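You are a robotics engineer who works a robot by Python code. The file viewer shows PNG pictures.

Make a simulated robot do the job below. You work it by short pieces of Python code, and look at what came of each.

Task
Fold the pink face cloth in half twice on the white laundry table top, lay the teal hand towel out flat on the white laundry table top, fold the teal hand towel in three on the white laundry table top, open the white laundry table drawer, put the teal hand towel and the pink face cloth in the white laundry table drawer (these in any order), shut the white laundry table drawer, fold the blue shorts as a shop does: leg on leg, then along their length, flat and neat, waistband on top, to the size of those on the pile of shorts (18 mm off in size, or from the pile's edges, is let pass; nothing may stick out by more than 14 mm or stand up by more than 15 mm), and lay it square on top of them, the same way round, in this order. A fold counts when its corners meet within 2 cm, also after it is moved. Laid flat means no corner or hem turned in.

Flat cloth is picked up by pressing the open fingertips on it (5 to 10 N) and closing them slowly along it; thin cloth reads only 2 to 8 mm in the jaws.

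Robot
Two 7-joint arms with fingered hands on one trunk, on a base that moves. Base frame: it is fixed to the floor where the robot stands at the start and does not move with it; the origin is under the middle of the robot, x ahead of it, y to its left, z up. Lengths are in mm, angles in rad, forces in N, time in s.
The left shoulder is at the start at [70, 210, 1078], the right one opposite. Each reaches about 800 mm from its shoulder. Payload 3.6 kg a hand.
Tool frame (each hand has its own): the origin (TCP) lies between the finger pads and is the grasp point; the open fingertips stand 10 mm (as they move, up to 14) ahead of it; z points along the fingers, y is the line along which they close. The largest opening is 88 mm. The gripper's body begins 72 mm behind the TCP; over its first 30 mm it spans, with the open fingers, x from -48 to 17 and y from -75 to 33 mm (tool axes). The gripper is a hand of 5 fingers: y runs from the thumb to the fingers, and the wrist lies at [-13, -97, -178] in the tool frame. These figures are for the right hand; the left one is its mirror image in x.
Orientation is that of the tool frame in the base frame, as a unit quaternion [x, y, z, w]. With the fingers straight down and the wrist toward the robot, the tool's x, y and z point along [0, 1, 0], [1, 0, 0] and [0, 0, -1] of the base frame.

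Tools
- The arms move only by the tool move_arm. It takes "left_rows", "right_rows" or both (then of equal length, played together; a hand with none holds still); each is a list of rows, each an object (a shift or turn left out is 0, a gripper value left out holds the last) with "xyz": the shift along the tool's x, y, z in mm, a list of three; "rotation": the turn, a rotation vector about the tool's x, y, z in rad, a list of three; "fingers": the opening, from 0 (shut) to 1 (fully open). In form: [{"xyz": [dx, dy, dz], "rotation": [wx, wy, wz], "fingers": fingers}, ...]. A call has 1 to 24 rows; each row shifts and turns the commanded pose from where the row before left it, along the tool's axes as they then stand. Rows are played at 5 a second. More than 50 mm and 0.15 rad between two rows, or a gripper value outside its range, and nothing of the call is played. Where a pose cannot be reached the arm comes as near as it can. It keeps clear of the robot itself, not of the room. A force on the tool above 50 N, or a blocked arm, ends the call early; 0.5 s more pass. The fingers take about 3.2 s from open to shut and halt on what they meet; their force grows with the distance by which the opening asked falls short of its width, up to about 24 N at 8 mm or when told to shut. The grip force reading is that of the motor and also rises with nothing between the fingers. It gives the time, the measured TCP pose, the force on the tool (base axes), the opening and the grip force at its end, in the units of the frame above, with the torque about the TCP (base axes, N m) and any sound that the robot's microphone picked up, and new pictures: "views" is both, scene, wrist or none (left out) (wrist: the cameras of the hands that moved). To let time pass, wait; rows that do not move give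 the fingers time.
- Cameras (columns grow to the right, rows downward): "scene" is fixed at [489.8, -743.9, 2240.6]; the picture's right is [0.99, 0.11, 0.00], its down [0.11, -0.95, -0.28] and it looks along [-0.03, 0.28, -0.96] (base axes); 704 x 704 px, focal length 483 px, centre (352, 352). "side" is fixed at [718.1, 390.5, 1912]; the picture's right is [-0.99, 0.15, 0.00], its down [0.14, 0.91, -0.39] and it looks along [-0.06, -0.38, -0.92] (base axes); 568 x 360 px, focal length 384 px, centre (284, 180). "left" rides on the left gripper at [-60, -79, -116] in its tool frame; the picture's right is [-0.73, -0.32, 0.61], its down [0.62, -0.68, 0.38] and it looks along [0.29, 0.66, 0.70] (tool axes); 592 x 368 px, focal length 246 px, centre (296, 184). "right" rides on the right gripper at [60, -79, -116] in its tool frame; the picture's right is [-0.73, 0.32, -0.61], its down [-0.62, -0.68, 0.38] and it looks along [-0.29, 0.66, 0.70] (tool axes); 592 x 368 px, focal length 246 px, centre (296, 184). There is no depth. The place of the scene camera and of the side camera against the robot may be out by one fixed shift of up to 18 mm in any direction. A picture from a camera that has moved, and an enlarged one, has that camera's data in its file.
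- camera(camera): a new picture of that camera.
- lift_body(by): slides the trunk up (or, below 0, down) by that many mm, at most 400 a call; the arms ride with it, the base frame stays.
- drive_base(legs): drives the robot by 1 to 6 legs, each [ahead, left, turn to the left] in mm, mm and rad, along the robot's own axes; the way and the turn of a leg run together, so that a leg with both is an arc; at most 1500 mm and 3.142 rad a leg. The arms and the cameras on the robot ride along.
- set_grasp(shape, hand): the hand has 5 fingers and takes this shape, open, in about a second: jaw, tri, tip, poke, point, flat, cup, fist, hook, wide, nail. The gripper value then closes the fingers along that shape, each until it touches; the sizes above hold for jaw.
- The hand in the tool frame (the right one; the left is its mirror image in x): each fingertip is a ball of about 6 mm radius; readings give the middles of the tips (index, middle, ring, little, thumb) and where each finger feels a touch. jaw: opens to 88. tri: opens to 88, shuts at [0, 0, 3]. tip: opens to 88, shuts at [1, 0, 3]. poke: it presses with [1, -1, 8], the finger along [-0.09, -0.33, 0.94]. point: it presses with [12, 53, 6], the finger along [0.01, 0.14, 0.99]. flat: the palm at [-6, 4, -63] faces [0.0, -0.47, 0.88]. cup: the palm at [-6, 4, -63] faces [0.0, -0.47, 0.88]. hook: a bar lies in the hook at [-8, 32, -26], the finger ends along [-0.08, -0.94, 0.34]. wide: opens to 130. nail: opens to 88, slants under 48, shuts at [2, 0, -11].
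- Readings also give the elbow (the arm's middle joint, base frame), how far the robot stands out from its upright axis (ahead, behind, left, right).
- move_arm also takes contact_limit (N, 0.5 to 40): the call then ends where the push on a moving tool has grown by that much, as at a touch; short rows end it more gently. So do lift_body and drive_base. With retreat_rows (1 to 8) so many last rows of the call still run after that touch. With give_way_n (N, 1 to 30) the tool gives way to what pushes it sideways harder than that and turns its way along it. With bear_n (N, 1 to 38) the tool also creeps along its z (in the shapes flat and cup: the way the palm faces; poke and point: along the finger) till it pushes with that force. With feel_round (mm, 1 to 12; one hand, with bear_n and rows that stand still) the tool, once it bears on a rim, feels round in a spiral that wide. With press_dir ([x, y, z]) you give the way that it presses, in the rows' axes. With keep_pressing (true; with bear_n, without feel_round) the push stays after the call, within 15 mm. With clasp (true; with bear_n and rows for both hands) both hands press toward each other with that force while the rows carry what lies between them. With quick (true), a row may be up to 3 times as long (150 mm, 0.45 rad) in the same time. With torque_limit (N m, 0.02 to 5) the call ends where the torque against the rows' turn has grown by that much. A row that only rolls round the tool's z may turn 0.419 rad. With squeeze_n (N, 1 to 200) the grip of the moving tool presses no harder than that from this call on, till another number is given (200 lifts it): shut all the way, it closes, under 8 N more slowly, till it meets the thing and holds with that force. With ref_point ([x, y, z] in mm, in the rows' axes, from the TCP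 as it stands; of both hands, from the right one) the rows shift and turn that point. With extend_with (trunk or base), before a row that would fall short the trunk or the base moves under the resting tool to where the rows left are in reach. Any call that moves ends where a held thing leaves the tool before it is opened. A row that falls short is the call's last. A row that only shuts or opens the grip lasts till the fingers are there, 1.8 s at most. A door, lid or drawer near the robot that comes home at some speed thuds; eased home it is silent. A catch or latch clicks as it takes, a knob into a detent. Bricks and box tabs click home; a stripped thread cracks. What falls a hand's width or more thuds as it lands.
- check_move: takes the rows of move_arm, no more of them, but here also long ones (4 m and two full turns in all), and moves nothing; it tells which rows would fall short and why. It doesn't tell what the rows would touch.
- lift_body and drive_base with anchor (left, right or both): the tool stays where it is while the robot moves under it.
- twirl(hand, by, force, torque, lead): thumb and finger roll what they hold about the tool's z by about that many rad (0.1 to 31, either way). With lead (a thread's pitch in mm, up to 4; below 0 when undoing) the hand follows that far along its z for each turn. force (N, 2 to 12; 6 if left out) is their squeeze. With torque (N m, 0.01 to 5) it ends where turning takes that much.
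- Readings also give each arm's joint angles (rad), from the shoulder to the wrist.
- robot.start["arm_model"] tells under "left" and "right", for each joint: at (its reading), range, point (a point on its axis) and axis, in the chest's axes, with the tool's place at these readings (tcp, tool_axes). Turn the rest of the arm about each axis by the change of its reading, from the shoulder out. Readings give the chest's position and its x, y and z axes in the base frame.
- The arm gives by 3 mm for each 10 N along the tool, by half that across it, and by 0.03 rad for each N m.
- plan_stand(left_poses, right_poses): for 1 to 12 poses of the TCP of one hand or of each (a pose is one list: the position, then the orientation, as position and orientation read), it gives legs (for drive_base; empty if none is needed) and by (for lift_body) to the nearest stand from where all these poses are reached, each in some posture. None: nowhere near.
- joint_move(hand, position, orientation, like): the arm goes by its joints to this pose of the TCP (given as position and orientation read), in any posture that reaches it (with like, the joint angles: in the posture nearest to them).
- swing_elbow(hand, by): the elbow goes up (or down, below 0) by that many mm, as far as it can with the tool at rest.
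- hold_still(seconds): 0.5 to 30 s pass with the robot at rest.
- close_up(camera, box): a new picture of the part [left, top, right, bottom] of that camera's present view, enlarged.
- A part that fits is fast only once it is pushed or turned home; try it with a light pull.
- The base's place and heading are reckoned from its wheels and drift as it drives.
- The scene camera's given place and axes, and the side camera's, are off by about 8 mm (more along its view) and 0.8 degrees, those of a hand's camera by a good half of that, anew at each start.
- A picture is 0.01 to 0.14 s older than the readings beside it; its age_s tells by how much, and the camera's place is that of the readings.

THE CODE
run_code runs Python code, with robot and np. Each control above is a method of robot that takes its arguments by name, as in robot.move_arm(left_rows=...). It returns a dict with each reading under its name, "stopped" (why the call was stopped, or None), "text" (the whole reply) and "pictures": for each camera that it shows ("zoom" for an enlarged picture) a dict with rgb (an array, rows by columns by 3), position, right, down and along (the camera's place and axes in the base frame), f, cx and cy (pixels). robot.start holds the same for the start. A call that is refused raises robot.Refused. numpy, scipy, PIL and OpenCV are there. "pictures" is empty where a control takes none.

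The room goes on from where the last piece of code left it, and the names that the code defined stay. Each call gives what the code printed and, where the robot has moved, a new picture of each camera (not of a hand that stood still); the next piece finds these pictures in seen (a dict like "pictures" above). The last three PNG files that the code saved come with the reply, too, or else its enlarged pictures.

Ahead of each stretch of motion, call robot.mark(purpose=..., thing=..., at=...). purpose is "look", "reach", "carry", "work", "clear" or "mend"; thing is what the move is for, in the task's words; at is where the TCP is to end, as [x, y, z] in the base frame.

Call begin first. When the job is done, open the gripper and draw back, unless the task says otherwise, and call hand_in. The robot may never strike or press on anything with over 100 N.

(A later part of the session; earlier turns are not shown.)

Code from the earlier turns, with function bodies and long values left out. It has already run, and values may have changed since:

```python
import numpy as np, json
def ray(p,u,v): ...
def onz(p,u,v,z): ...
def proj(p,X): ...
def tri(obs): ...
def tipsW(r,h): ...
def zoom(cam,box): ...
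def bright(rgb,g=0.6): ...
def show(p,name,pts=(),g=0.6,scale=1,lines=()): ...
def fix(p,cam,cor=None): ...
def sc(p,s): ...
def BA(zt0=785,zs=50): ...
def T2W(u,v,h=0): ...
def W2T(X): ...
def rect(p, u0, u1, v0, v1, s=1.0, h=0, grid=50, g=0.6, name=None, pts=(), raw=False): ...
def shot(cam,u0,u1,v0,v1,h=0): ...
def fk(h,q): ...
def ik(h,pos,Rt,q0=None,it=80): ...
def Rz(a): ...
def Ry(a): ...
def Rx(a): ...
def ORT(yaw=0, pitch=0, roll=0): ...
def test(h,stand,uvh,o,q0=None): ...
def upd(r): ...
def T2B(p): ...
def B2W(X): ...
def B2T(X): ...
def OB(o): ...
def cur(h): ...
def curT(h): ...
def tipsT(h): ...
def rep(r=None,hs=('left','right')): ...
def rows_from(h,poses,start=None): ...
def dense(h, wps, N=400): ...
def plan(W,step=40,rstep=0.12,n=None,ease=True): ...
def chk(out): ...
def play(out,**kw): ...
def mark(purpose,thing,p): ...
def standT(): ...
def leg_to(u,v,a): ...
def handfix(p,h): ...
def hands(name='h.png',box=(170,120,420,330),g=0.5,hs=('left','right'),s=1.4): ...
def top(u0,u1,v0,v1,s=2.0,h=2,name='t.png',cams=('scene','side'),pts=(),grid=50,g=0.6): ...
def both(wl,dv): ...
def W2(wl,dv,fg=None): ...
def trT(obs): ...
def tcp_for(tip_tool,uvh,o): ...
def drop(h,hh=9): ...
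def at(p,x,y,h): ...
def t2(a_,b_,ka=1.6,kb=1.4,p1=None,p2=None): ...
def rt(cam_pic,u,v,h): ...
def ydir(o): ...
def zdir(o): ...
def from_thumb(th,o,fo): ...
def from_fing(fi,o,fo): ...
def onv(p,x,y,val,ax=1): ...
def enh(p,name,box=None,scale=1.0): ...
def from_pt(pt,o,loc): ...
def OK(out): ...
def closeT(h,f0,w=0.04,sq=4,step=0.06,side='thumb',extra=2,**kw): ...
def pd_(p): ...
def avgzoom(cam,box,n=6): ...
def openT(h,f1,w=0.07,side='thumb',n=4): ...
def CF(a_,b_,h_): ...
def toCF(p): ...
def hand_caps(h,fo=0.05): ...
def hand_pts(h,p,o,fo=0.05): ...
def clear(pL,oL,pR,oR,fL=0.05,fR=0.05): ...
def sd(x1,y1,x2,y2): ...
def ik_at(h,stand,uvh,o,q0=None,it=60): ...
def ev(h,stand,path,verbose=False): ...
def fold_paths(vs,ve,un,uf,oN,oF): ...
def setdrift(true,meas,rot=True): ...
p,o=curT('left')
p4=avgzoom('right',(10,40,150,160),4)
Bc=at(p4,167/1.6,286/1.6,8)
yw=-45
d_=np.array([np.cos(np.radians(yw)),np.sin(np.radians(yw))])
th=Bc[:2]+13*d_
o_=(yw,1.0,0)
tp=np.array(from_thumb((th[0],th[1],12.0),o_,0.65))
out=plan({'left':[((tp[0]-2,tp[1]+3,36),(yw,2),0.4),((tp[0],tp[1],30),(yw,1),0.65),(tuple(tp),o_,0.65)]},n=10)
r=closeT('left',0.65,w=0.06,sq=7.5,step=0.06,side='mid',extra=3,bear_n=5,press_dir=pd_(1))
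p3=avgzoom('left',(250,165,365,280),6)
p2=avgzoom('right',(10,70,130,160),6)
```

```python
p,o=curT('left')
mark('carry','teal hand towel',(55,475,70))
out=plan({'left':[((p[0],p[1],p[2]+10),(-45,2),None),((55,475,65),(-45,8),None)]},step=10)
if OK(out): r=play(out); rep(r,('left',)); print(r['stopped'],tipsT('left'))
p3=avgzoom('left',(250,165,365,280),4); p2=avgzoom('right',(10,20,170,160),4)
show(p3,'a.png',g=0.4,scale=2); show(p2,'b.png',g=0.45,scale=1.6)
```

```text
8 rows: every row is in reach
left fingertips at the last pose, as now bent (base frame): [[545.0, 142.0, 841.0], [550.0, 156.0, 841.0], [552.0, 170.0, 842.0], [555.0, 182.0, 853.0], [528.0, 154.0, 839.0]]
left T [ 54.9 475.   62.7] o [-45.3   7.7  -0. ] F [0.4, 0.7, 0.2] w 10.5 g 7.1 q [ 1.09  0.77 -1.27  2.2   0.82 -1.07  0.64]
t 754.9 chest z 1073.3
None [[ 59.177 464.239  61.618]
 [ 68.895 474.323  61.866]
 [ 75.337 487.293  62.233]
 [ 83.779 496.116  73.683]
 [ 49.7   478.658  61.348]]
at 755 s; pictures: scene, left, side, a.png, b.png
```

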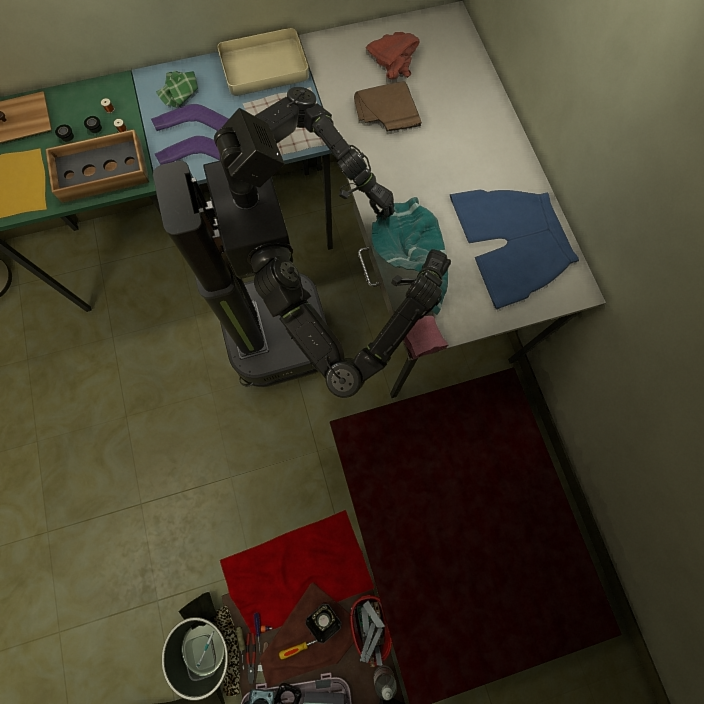

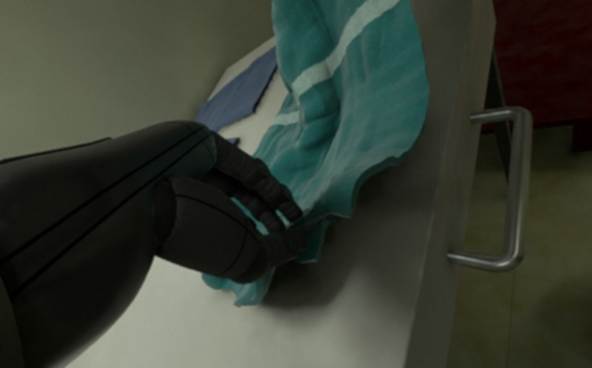

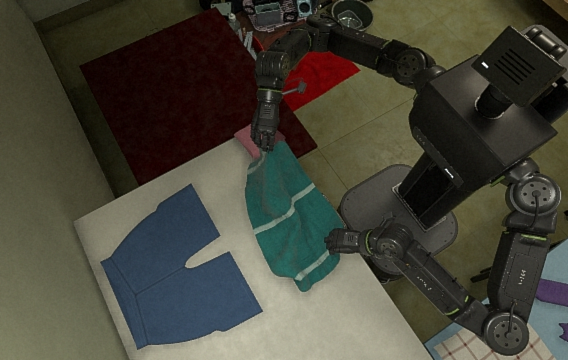

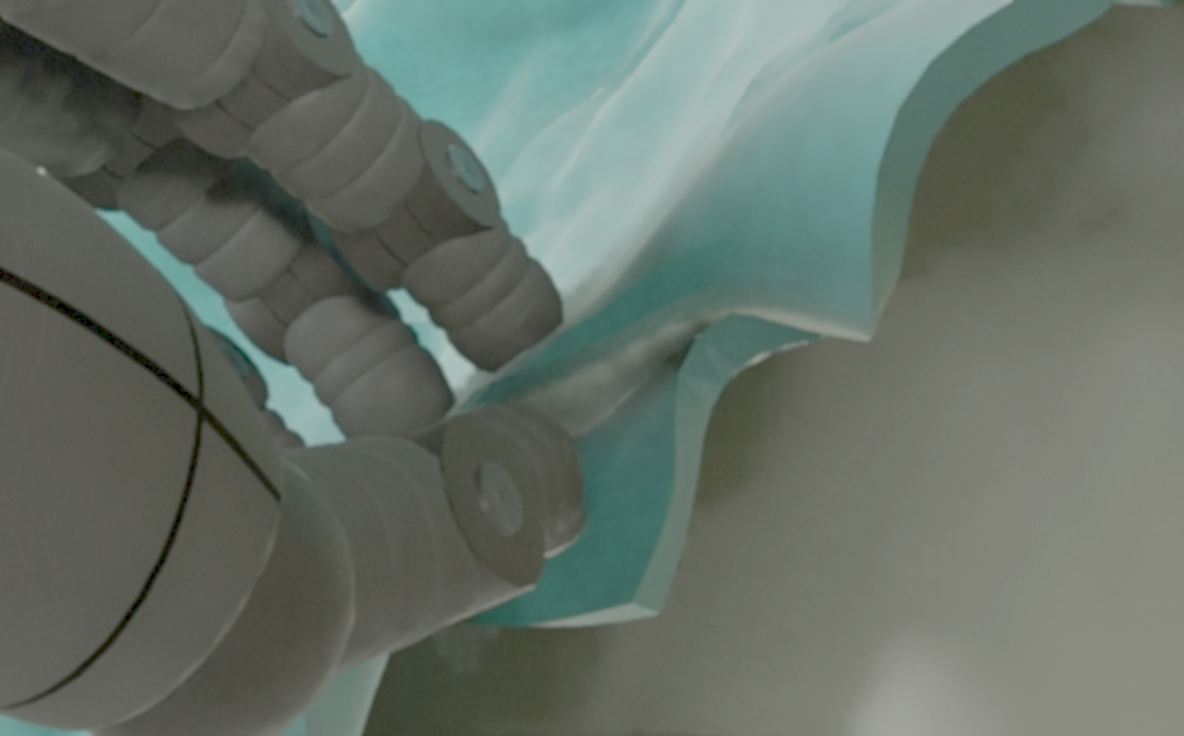

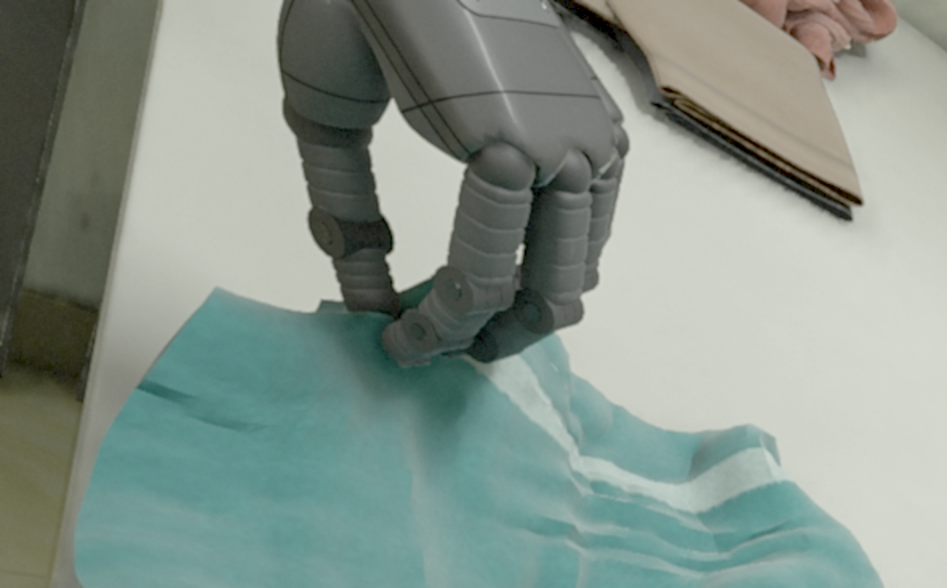

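```python
mark('carry','teal hand towel',(150,265,340))
out=plan({'right':[((115,230,270),(50,20),None),((150,265,340),(50,15),None)],
          'left':[((90,545,190),(-47,12),None),((150,610,340),(-50,15),None)]},step=25)
if OK(out): r=play(out); rep(r); print(r['stopped'])
p3=robot.camera(camera='left')['pictures']['left']; p2=robot.camera(camera='right')['pictures']['right']
show(p3,'a.png',g=0.5,scale=1.7); show(p2,'b.png',g=0.5,scale=1.7)
ps=avgzoom('scene',(330,130,500,300),3); show(ps,'c.png',g=0.55,scale=1.2)
```

```text
17 rows: every row is in reach
left fingertips at the last pose, as now bent (base frame): [[577.0, 302.0, 1120.0], [584.0, 316.0, 1121.0], [586.0, 329.0, 1121.0], [591.0, 342.0, 1132.0], [565.0, 313.0, 1117.0]]
right fingertips at the last pose, as now bent (base frame): [[702.0, 4.0, 1118.0], [715.0, -2.0, 1118.0], [726.0, -12.0, 1120.0], [739.0, -17.0, 1130.0], [702.0, -11.0, 1116.0]]
left T [148.9 610.7 340.2] o [-49.7  14.9   0.1] F [0.2, 0.7, 0.1] w 10.5 g 7.7 q [ 1.65  0.92 -1.04  1.67  1.74 -1.25 -0.05]
right T [150.1 265.8 340. ] o [50.2 15.3 -0.2] F [0.4, -0.7, -0.3] w 2.1 g 7.8 q [ 1.58  0.9  -0.94  1.66  1.72 -1.29 -0.08]
t 758.8 chest z 1073.6
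None
at 760 s; pictures: scene, right, left, side, a.png, b.png, c.png
```

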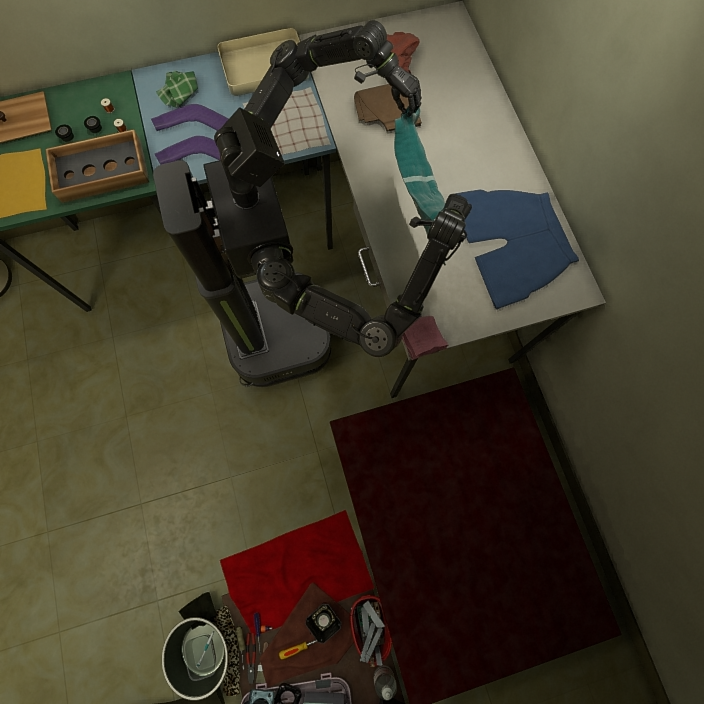

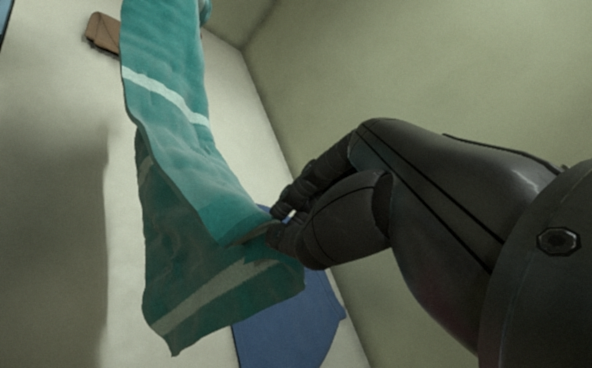

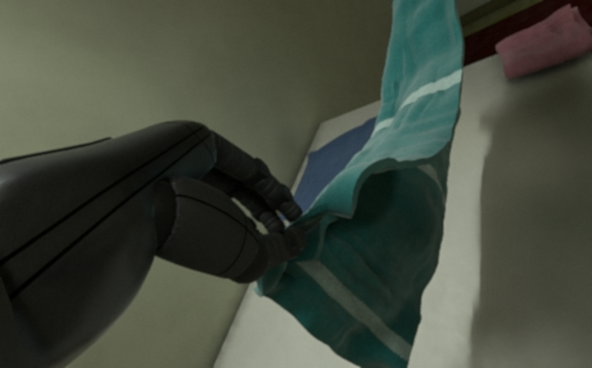

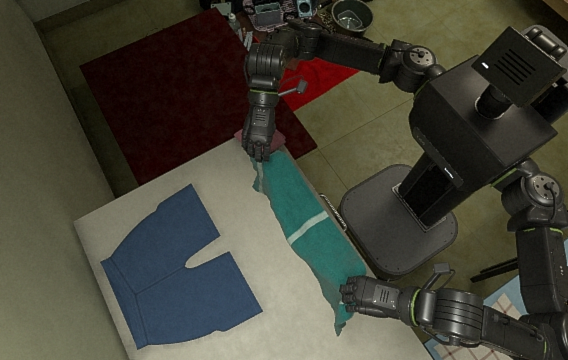

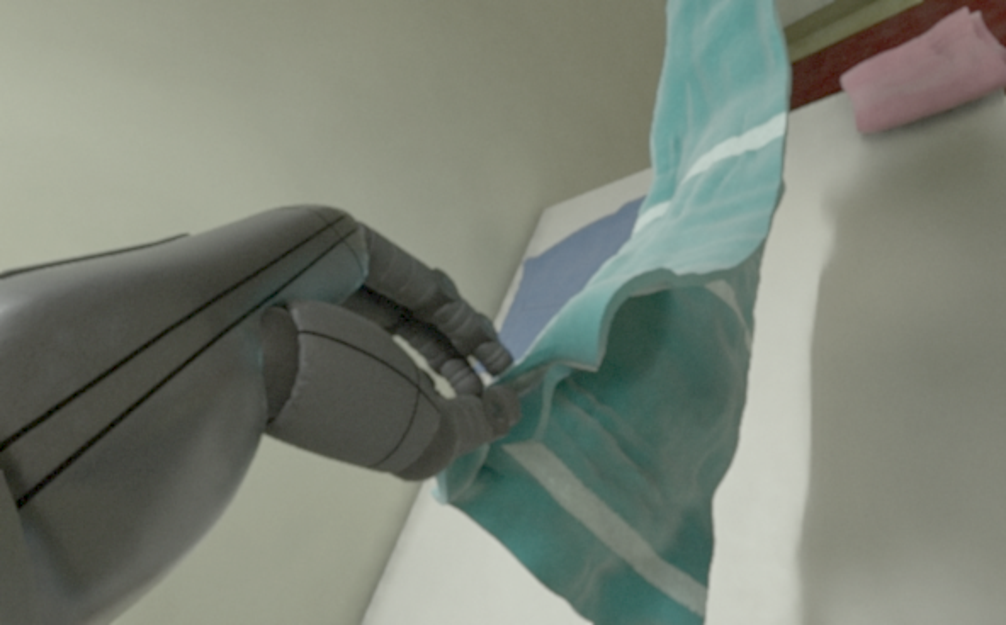

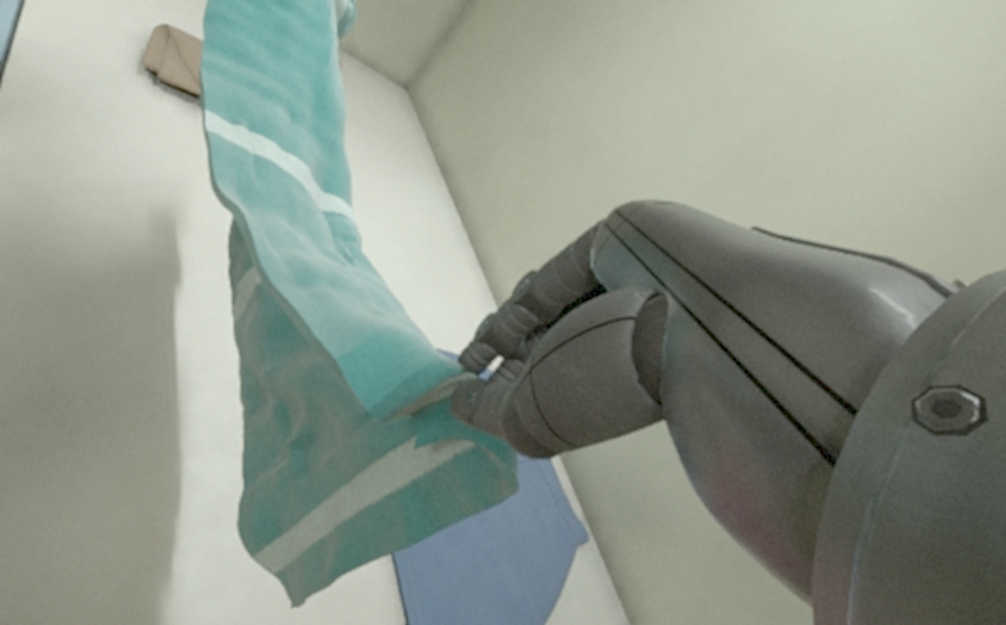

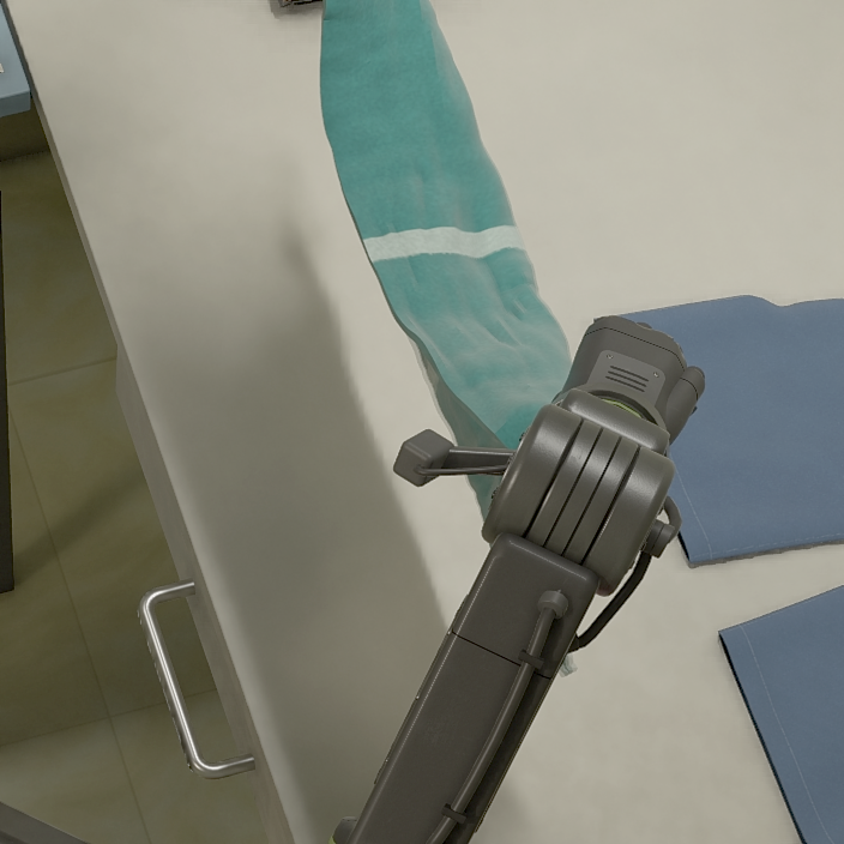

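```python
pr=avgzoom('right',(110,200,320,368),4); pl=avgzoom('left',(250,130,480,368),4); pd=avgzoom('side',(230,130,390,345),4)
show(pr,'a.png',g=0.45,scale=2); show(pl,'b.png',g=0.4,scale=2); show(pd,'c.png',g=0.5,scale=2.2)
```

```text
at 762 s; pictures: a.png, b.png, c.png
```

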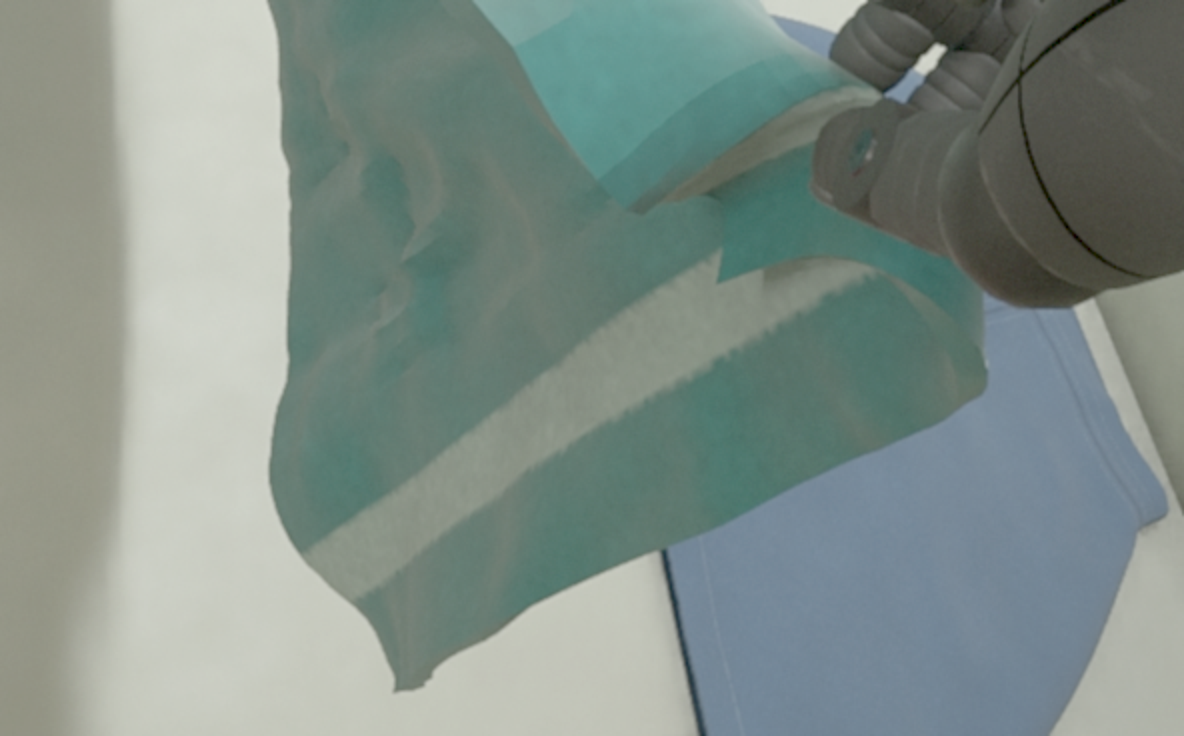

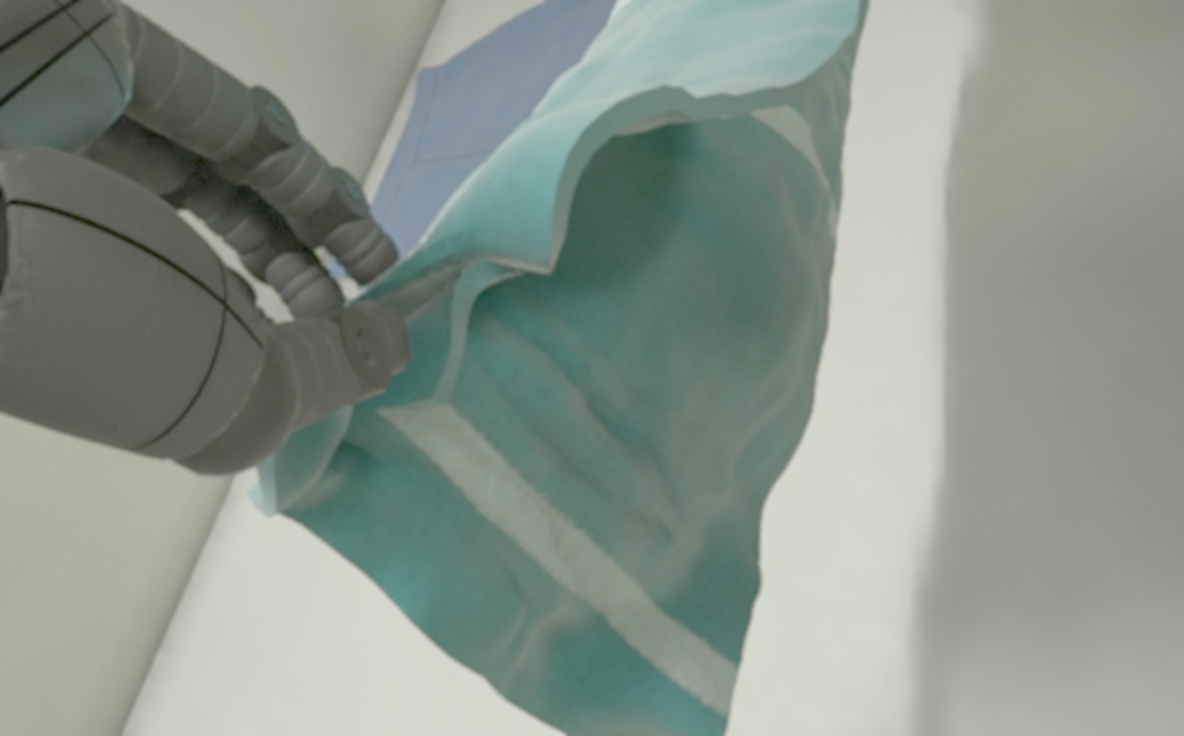

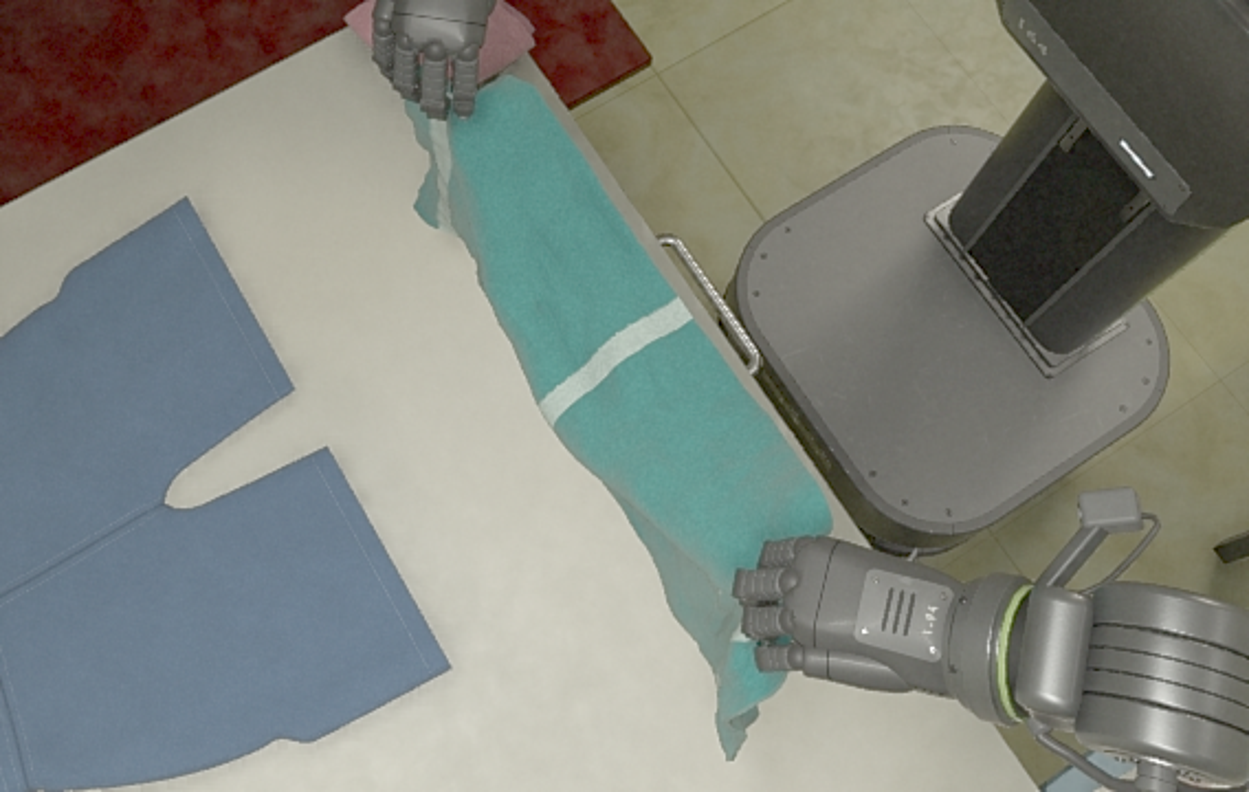

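```python
print('low right',trT([(pr,398/2,690/2),(pd,416/2.2,208/2.2)]))
print('stripe low',trT([(pr,330/2,578/2),(pd,446/2.2,222/2.2)]))
print('mid stripe top edge',trT([(p2,205/1.7,122/1.7),(p3,787/1.7,127/1.7)]), trT([(p2,205/1.7,122/1.7),(pd,685/2.2,307/2.2)]))
print('mid stripe low',trT([(p2,235/1.7,290/1.7),(p3,750/1.7,330/1.7)]))
for hh in (60,90,120): print(hh,at(pd,732/2.2,760/2.2,hh))
ps=avgzoom('scene',(370,80,470,290),3); show(ps,'c.png',g=0.55,scale=1.3)
```

```text
low right (array([176.1, 227. , 105. ]), [0.4, 0.4])
stripe low (array([162. , 253.8, 113.1]), [2.7, 2.7])
mid stripe top edge (array([ 86.3, 442.1, 284.2]), [3.6, 3.6]) (array([ 87.3, 440.8, 282. ]), [4.7, 4.7])
mid stripe low (array([149.8, 461.2, 134.2]), [6.4, 6.4])
60 [188.4 680.4  60. ]
90 [192.  678.7  90. ]
120 [195.6 677.  120. ]
at 762 s; pictures: c.png
```

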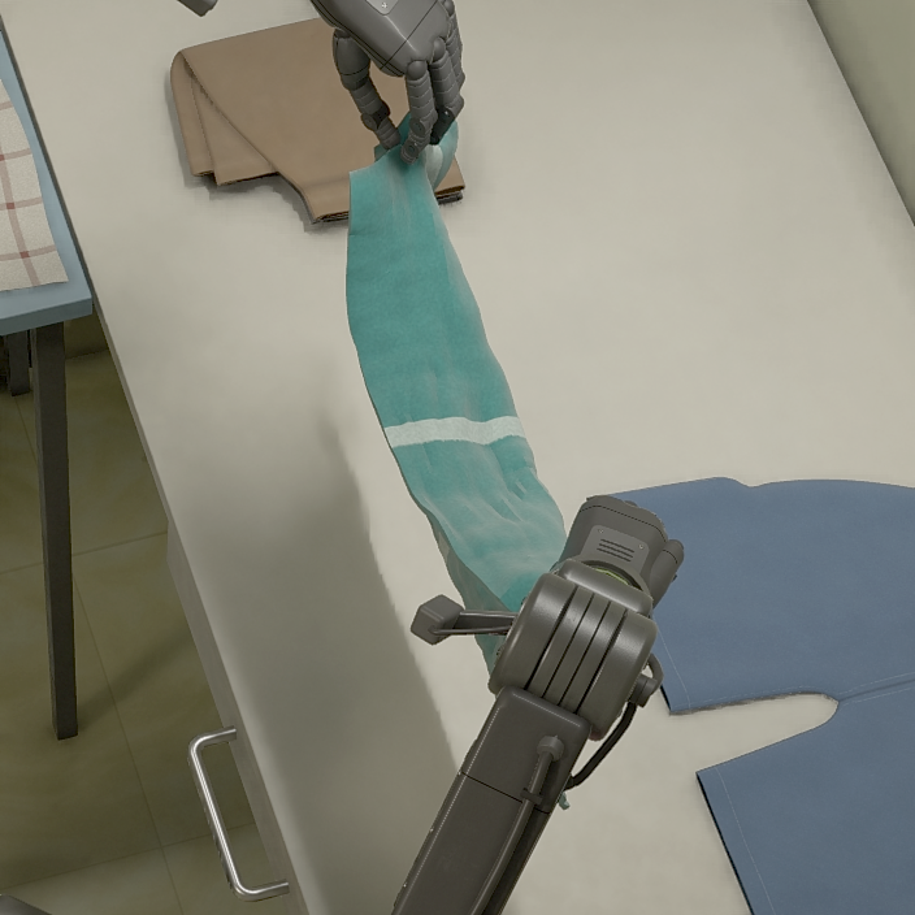

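```python
mark('carry','teal hand towel',(300,258,275))
out=plan({'right':[((230,261,325),(50,16),None),((300,258,280),(50,18),None)],
          'left':[((238,620,325),(-50,16),None),((312,626,280),(-50,18),None)]},step=22)
if OK(out): r=play(out); rep(r); print(r['stopped'])
robot.hold_still(seconds=0.6)
p3=robot.camera(camera='left')['pictures']['left']; p2=robot.camera(camera='right')['pictures']['right']
show(p3,'a.png',g=0.5,scale=1.7); show(p2,'b.png',g=0.5,scale=1.7)
pd=avgzoom('side',(150,150,340,360),3); show(pd,'c.png',g=0.5,scale=2.2)
```

```text
11 rows: every row is in reach
left fingertips at the last pose, as now bent (base frame): [[722.0, 379.0, 1060.0], [728.0, 392.0, 1061.0], [731.0, 406.0, 1061.0], [735.0, 419.0, 1072.0], [710.0, 390.0, 1058.0]]
right fingertips at the last pose, as now bent (base frame): [[844.0, 54.0, 1058.0], [856.0, 48.0, 1058.0], [868.0, 38.0, 1059.0], [880.0, 33.0, 1069.0], [844.0, 39.0, 1055.0]]
left T [312.4 625.3 280.1] o [-50.1  17.9  -0.1] F [0.8, 0.8, 0.1] w 10.5 g 7.8 q [ 1.6   0.5  -1.02  0.79  1.74 -1.2  -0.65]
right T [299.6 257.3 279. ] o [49.9 17.8  0. ] F [0.7, -0.1, -0.3] w 2.1 g 7.9 q [ 1.59  0.57 -1.07  0.92  1.77 -1.16 -0.58]
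t 765.3 chest z 1074.3
None
at 767 s; pictures: scene, right, left, side, a.png, b.png, c.png
```

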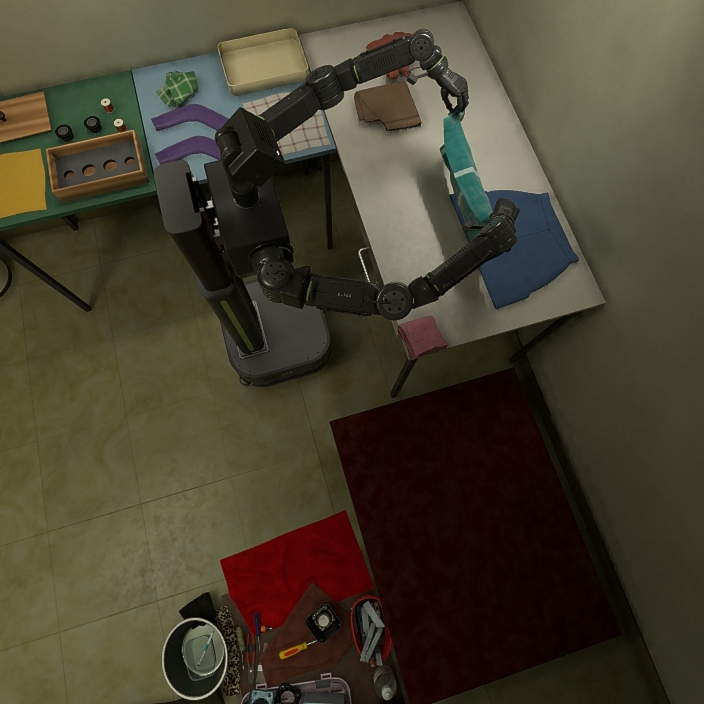

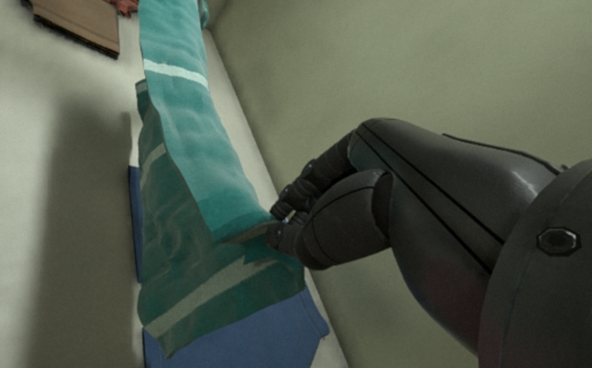

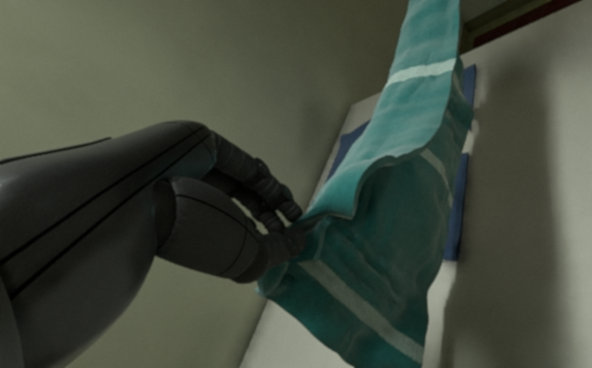

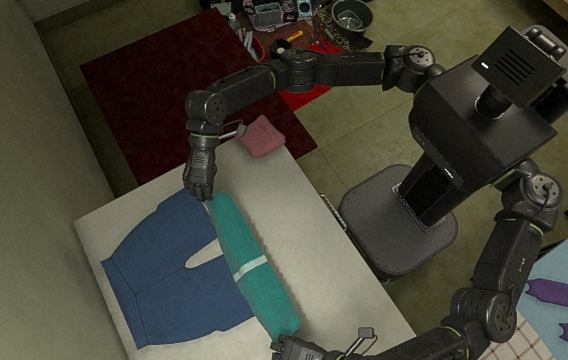

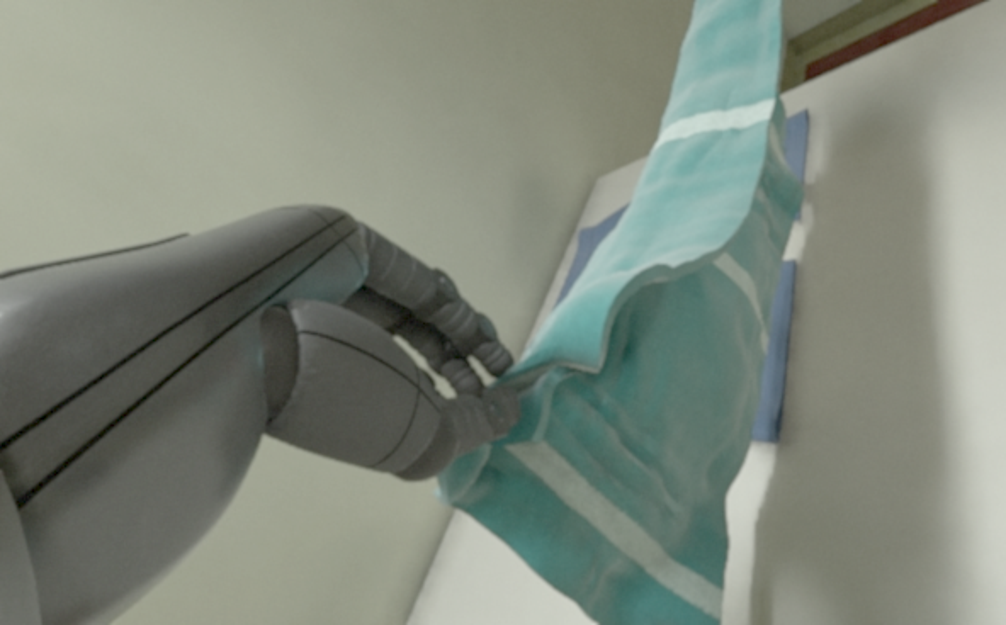

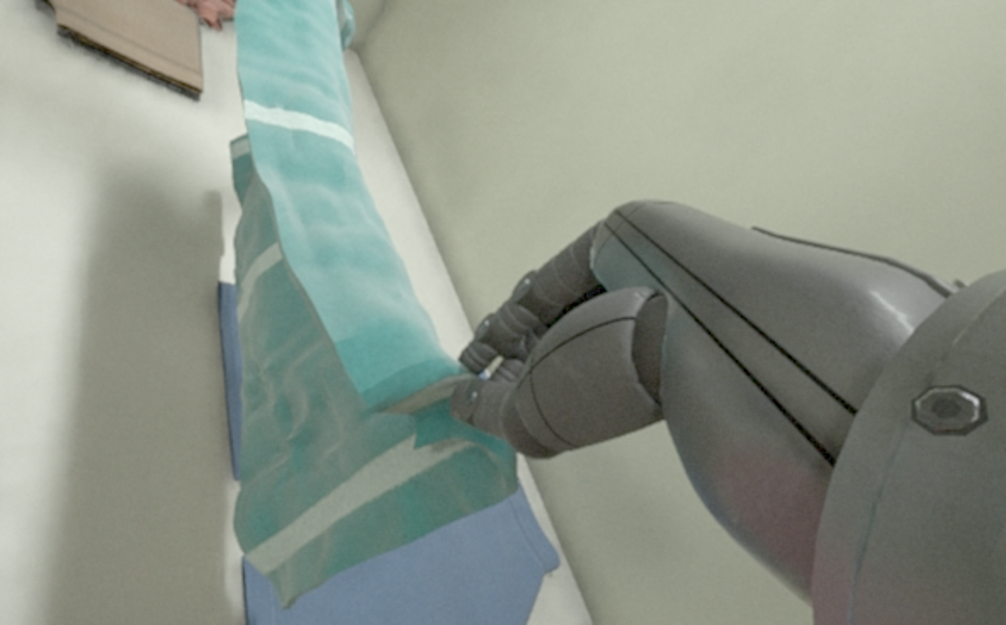

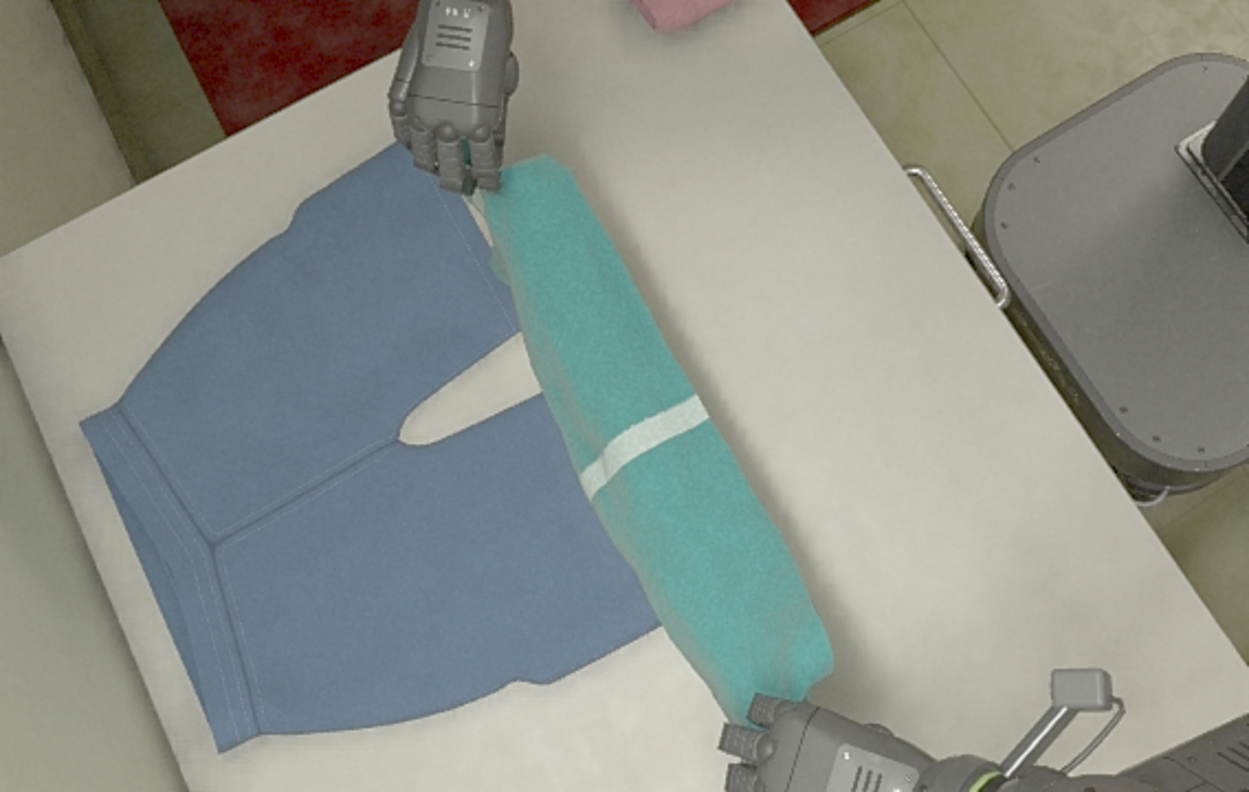

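```python
mark('carry','teal hand towel',(105,255,85))
out=plan({'right':[((298,257,248),(50,18),None),((245,256,208),(50,18),None),((105,255,85),(50,14),None)],
          'left':[((311,626,246),(-50,18),None),((260,627,206),(-50,18),None),((121,627,85),(-50,14),None)]},step=24)
if OK(out): r=play(out); rep(r); print(r['stopped'])
p3=robot.camera(camera='left')['pictures']['left']; p2=robot.camera(camera='right')['pictures']['right']
show(p3,'a.png',g=0.5,scale=1.7); show(p2,'b.png',g=0.5,scale=1.7)
top(-20,380,170,730,s=1.4,h=6,name='t.png',grid=50)
```

```text
16 rows: every row is in reach
left fingertips at the last pose, as now bent (base frame): [[546.0, 307.0, 864.0], [551.0, 320.0, 865.0], [555.0, 334.0, 865.0], [559.0, 346.0, 876.0], [533.0, 318.0, 863.0]]
right fingertips at the last pose, as now bent (base frame): [[664.0, -23.0, 863.0], [677.0, -29.0, 864.0], [688.0, -40.0, 865.0], [701.0, -44.0, 876.0], [665.0, -39.0, 862.0]]
left T [121.  626.7  84.5] o [-50.   14.4  -0. ] F [0.1, 1.2, 0.2] w 10.2 g 7.4 q [ 1.08  1.15 -1.17  1.95  1.51 -0.7  -0.17]
right T [104.4 255.4  85.2] o [50.  13.8  0.1] F [0.0, -0.1, -0.5] w 2.4 g 7.7 q [ 1.12  1.2  -1.23  2.02  1.49 -0.68 -0.12]
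t 771.3 chest z 1073.2
None
at 771 s; pictures: scene, right, left, side, a.png, b.png, t.png
```

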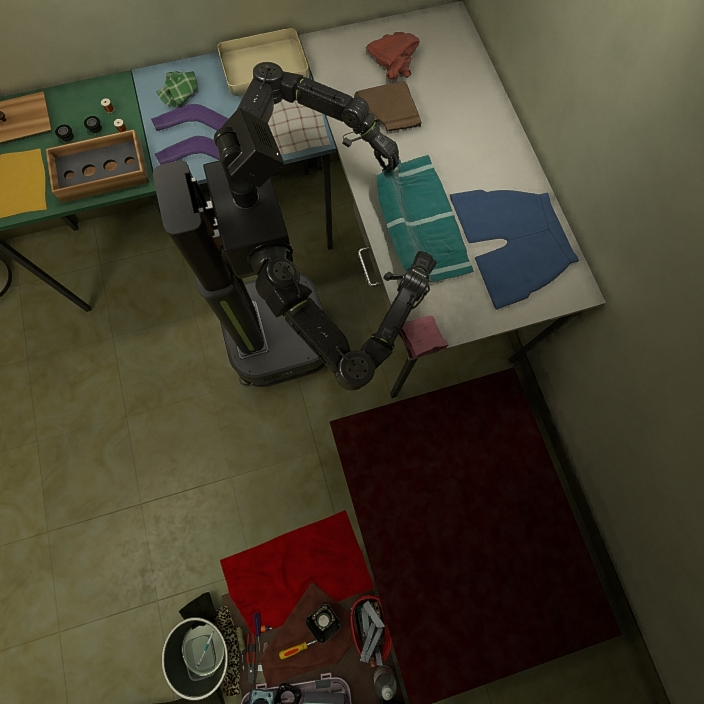

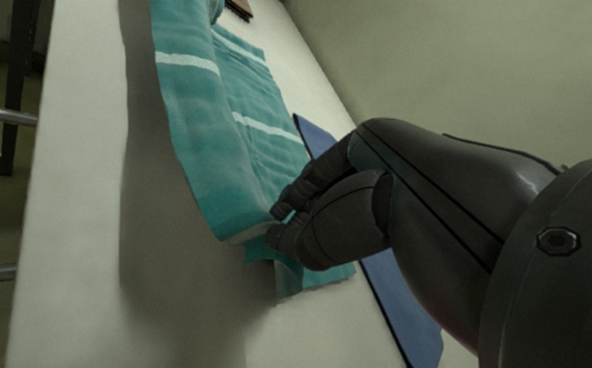

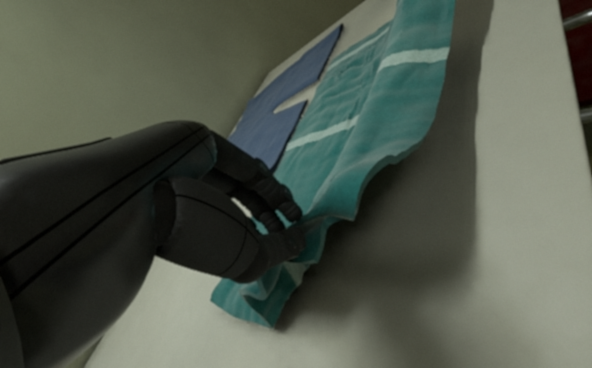

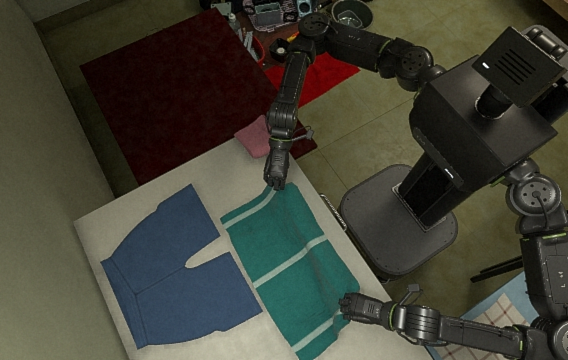

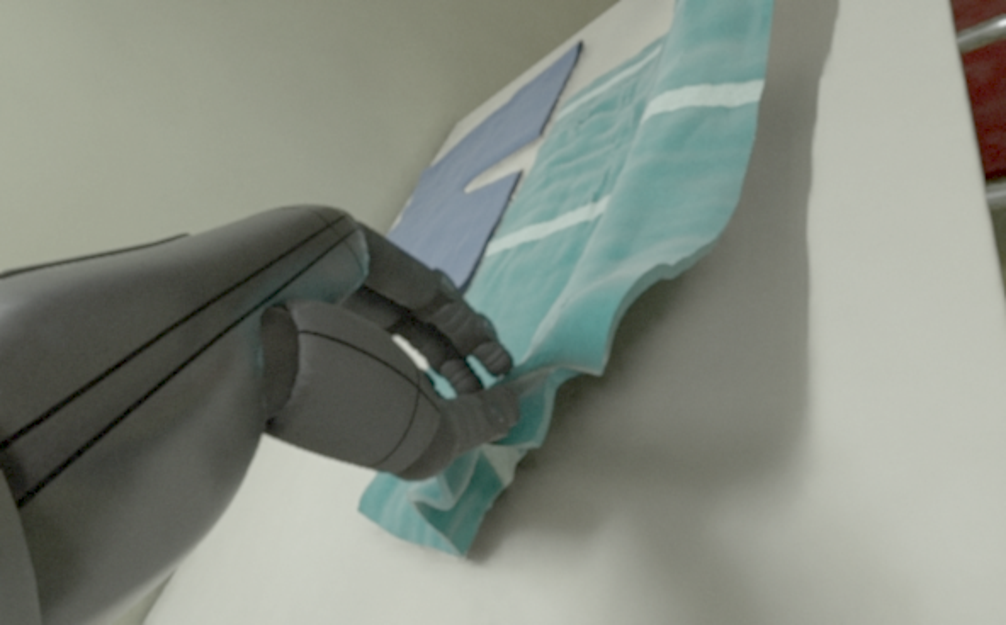

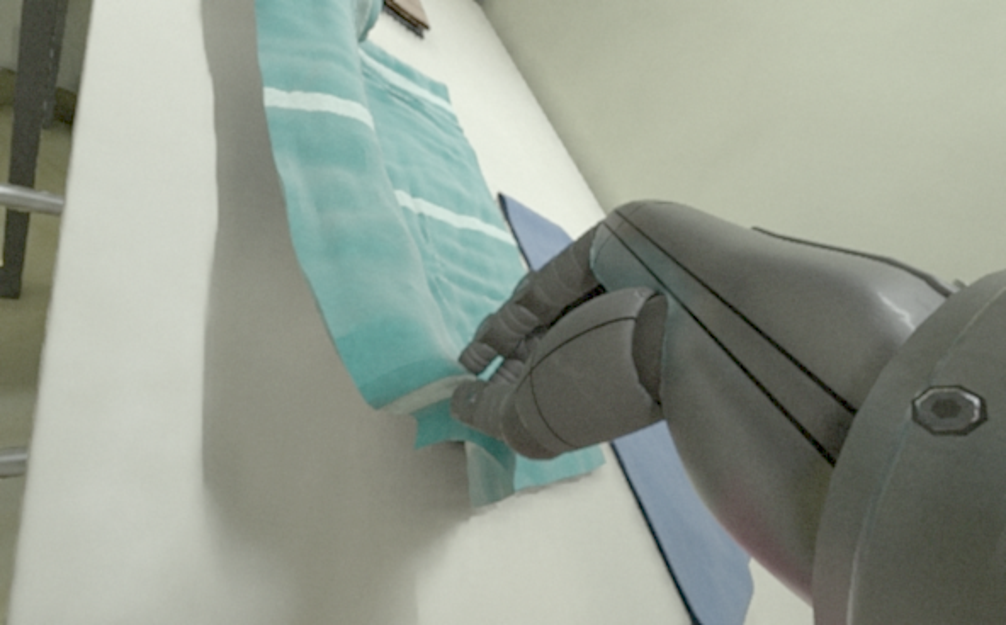

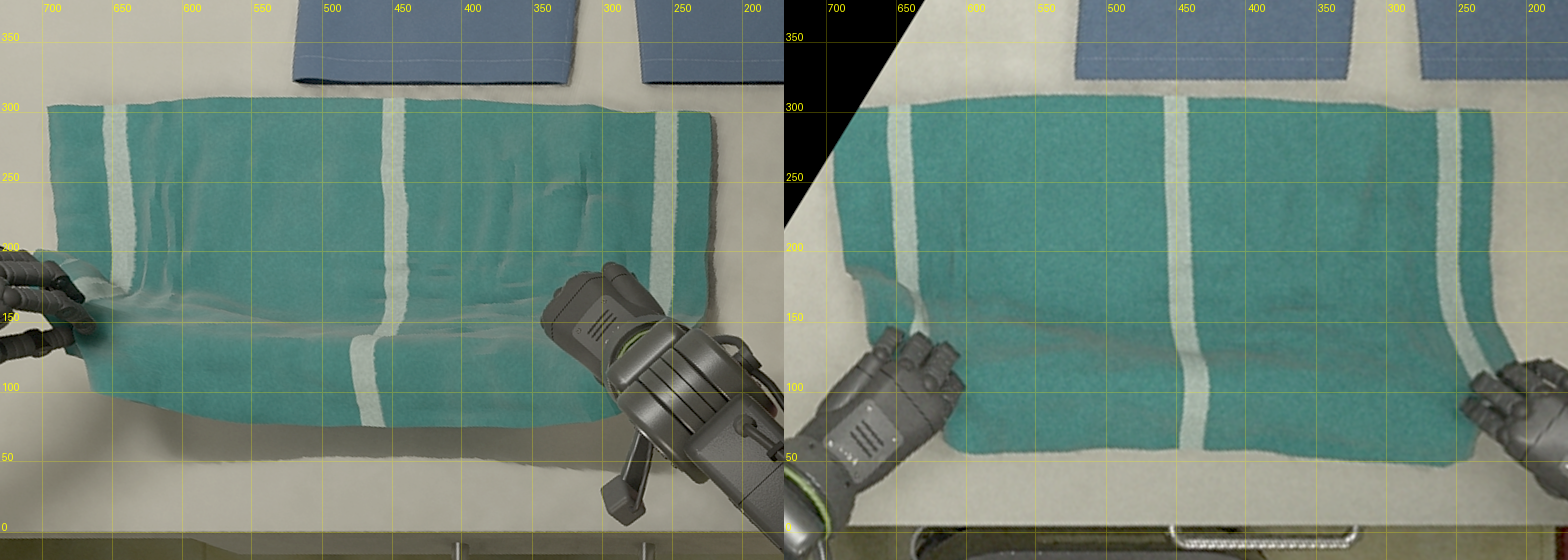

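```python
mark('carry','teal hand towel',(55,255,16))
out=plan({'right':[((66,255,48),(50,10),None),((56,255,28),(50,6),None),((55,255,16),(50,3),None)],
          'left':[((83,628,48),(-50,10),None),((73,629,28),(-50,6),None),((72,629,16),(-50,3),None)]},step=16)
if OK(out): r=play(out); rep(r); print(r['stopped'])
hands(box=(150,100,440,340),s=1.4)
top(-20,380,170,730,s=1.4,h=6,name='t.png',grid=50)
```

```text
8 rows: every row is in reach
left fingertips at the last pose, as now bent (base frame): [[500.0, 290.0, 793.0], [505.0, 303.0, 794.0], [509.0, 317.0, 795.0], [515.0, 328.0, 806.0], [487.0, 301.0, 795.0]]
right fingertips at the last pose, as now bent (base frame): [[619.0, -43.0, 792.0], [632.0, -49.0, 793.0], [643.0, -59.0, 796.0], [656.0, -62.0, 806.0], [619.0, -59.0, 794.0]]
left T [ 72.6 629.1  16.4] o [-50.1   2.9   0.2] F [1.0, 0.0, 2.1] w 10.2 g 7.4 q [ 1.    1.15 -1.25  2.05  1.28 -0.8  -0.01]
right T [ 54.3 254.6  16.7] o [49.9  3.1 -0.1] F [-0.4, 1.0, 1.3] w 2.7 g 8.2 q [ 1.03  1.2  -1.31  2.12  1.24 -0.76  0.05]
t 773.5 chest z 1073.2
None
at 774 s; pictures: scene, right, left, side, h.png, t.png
```

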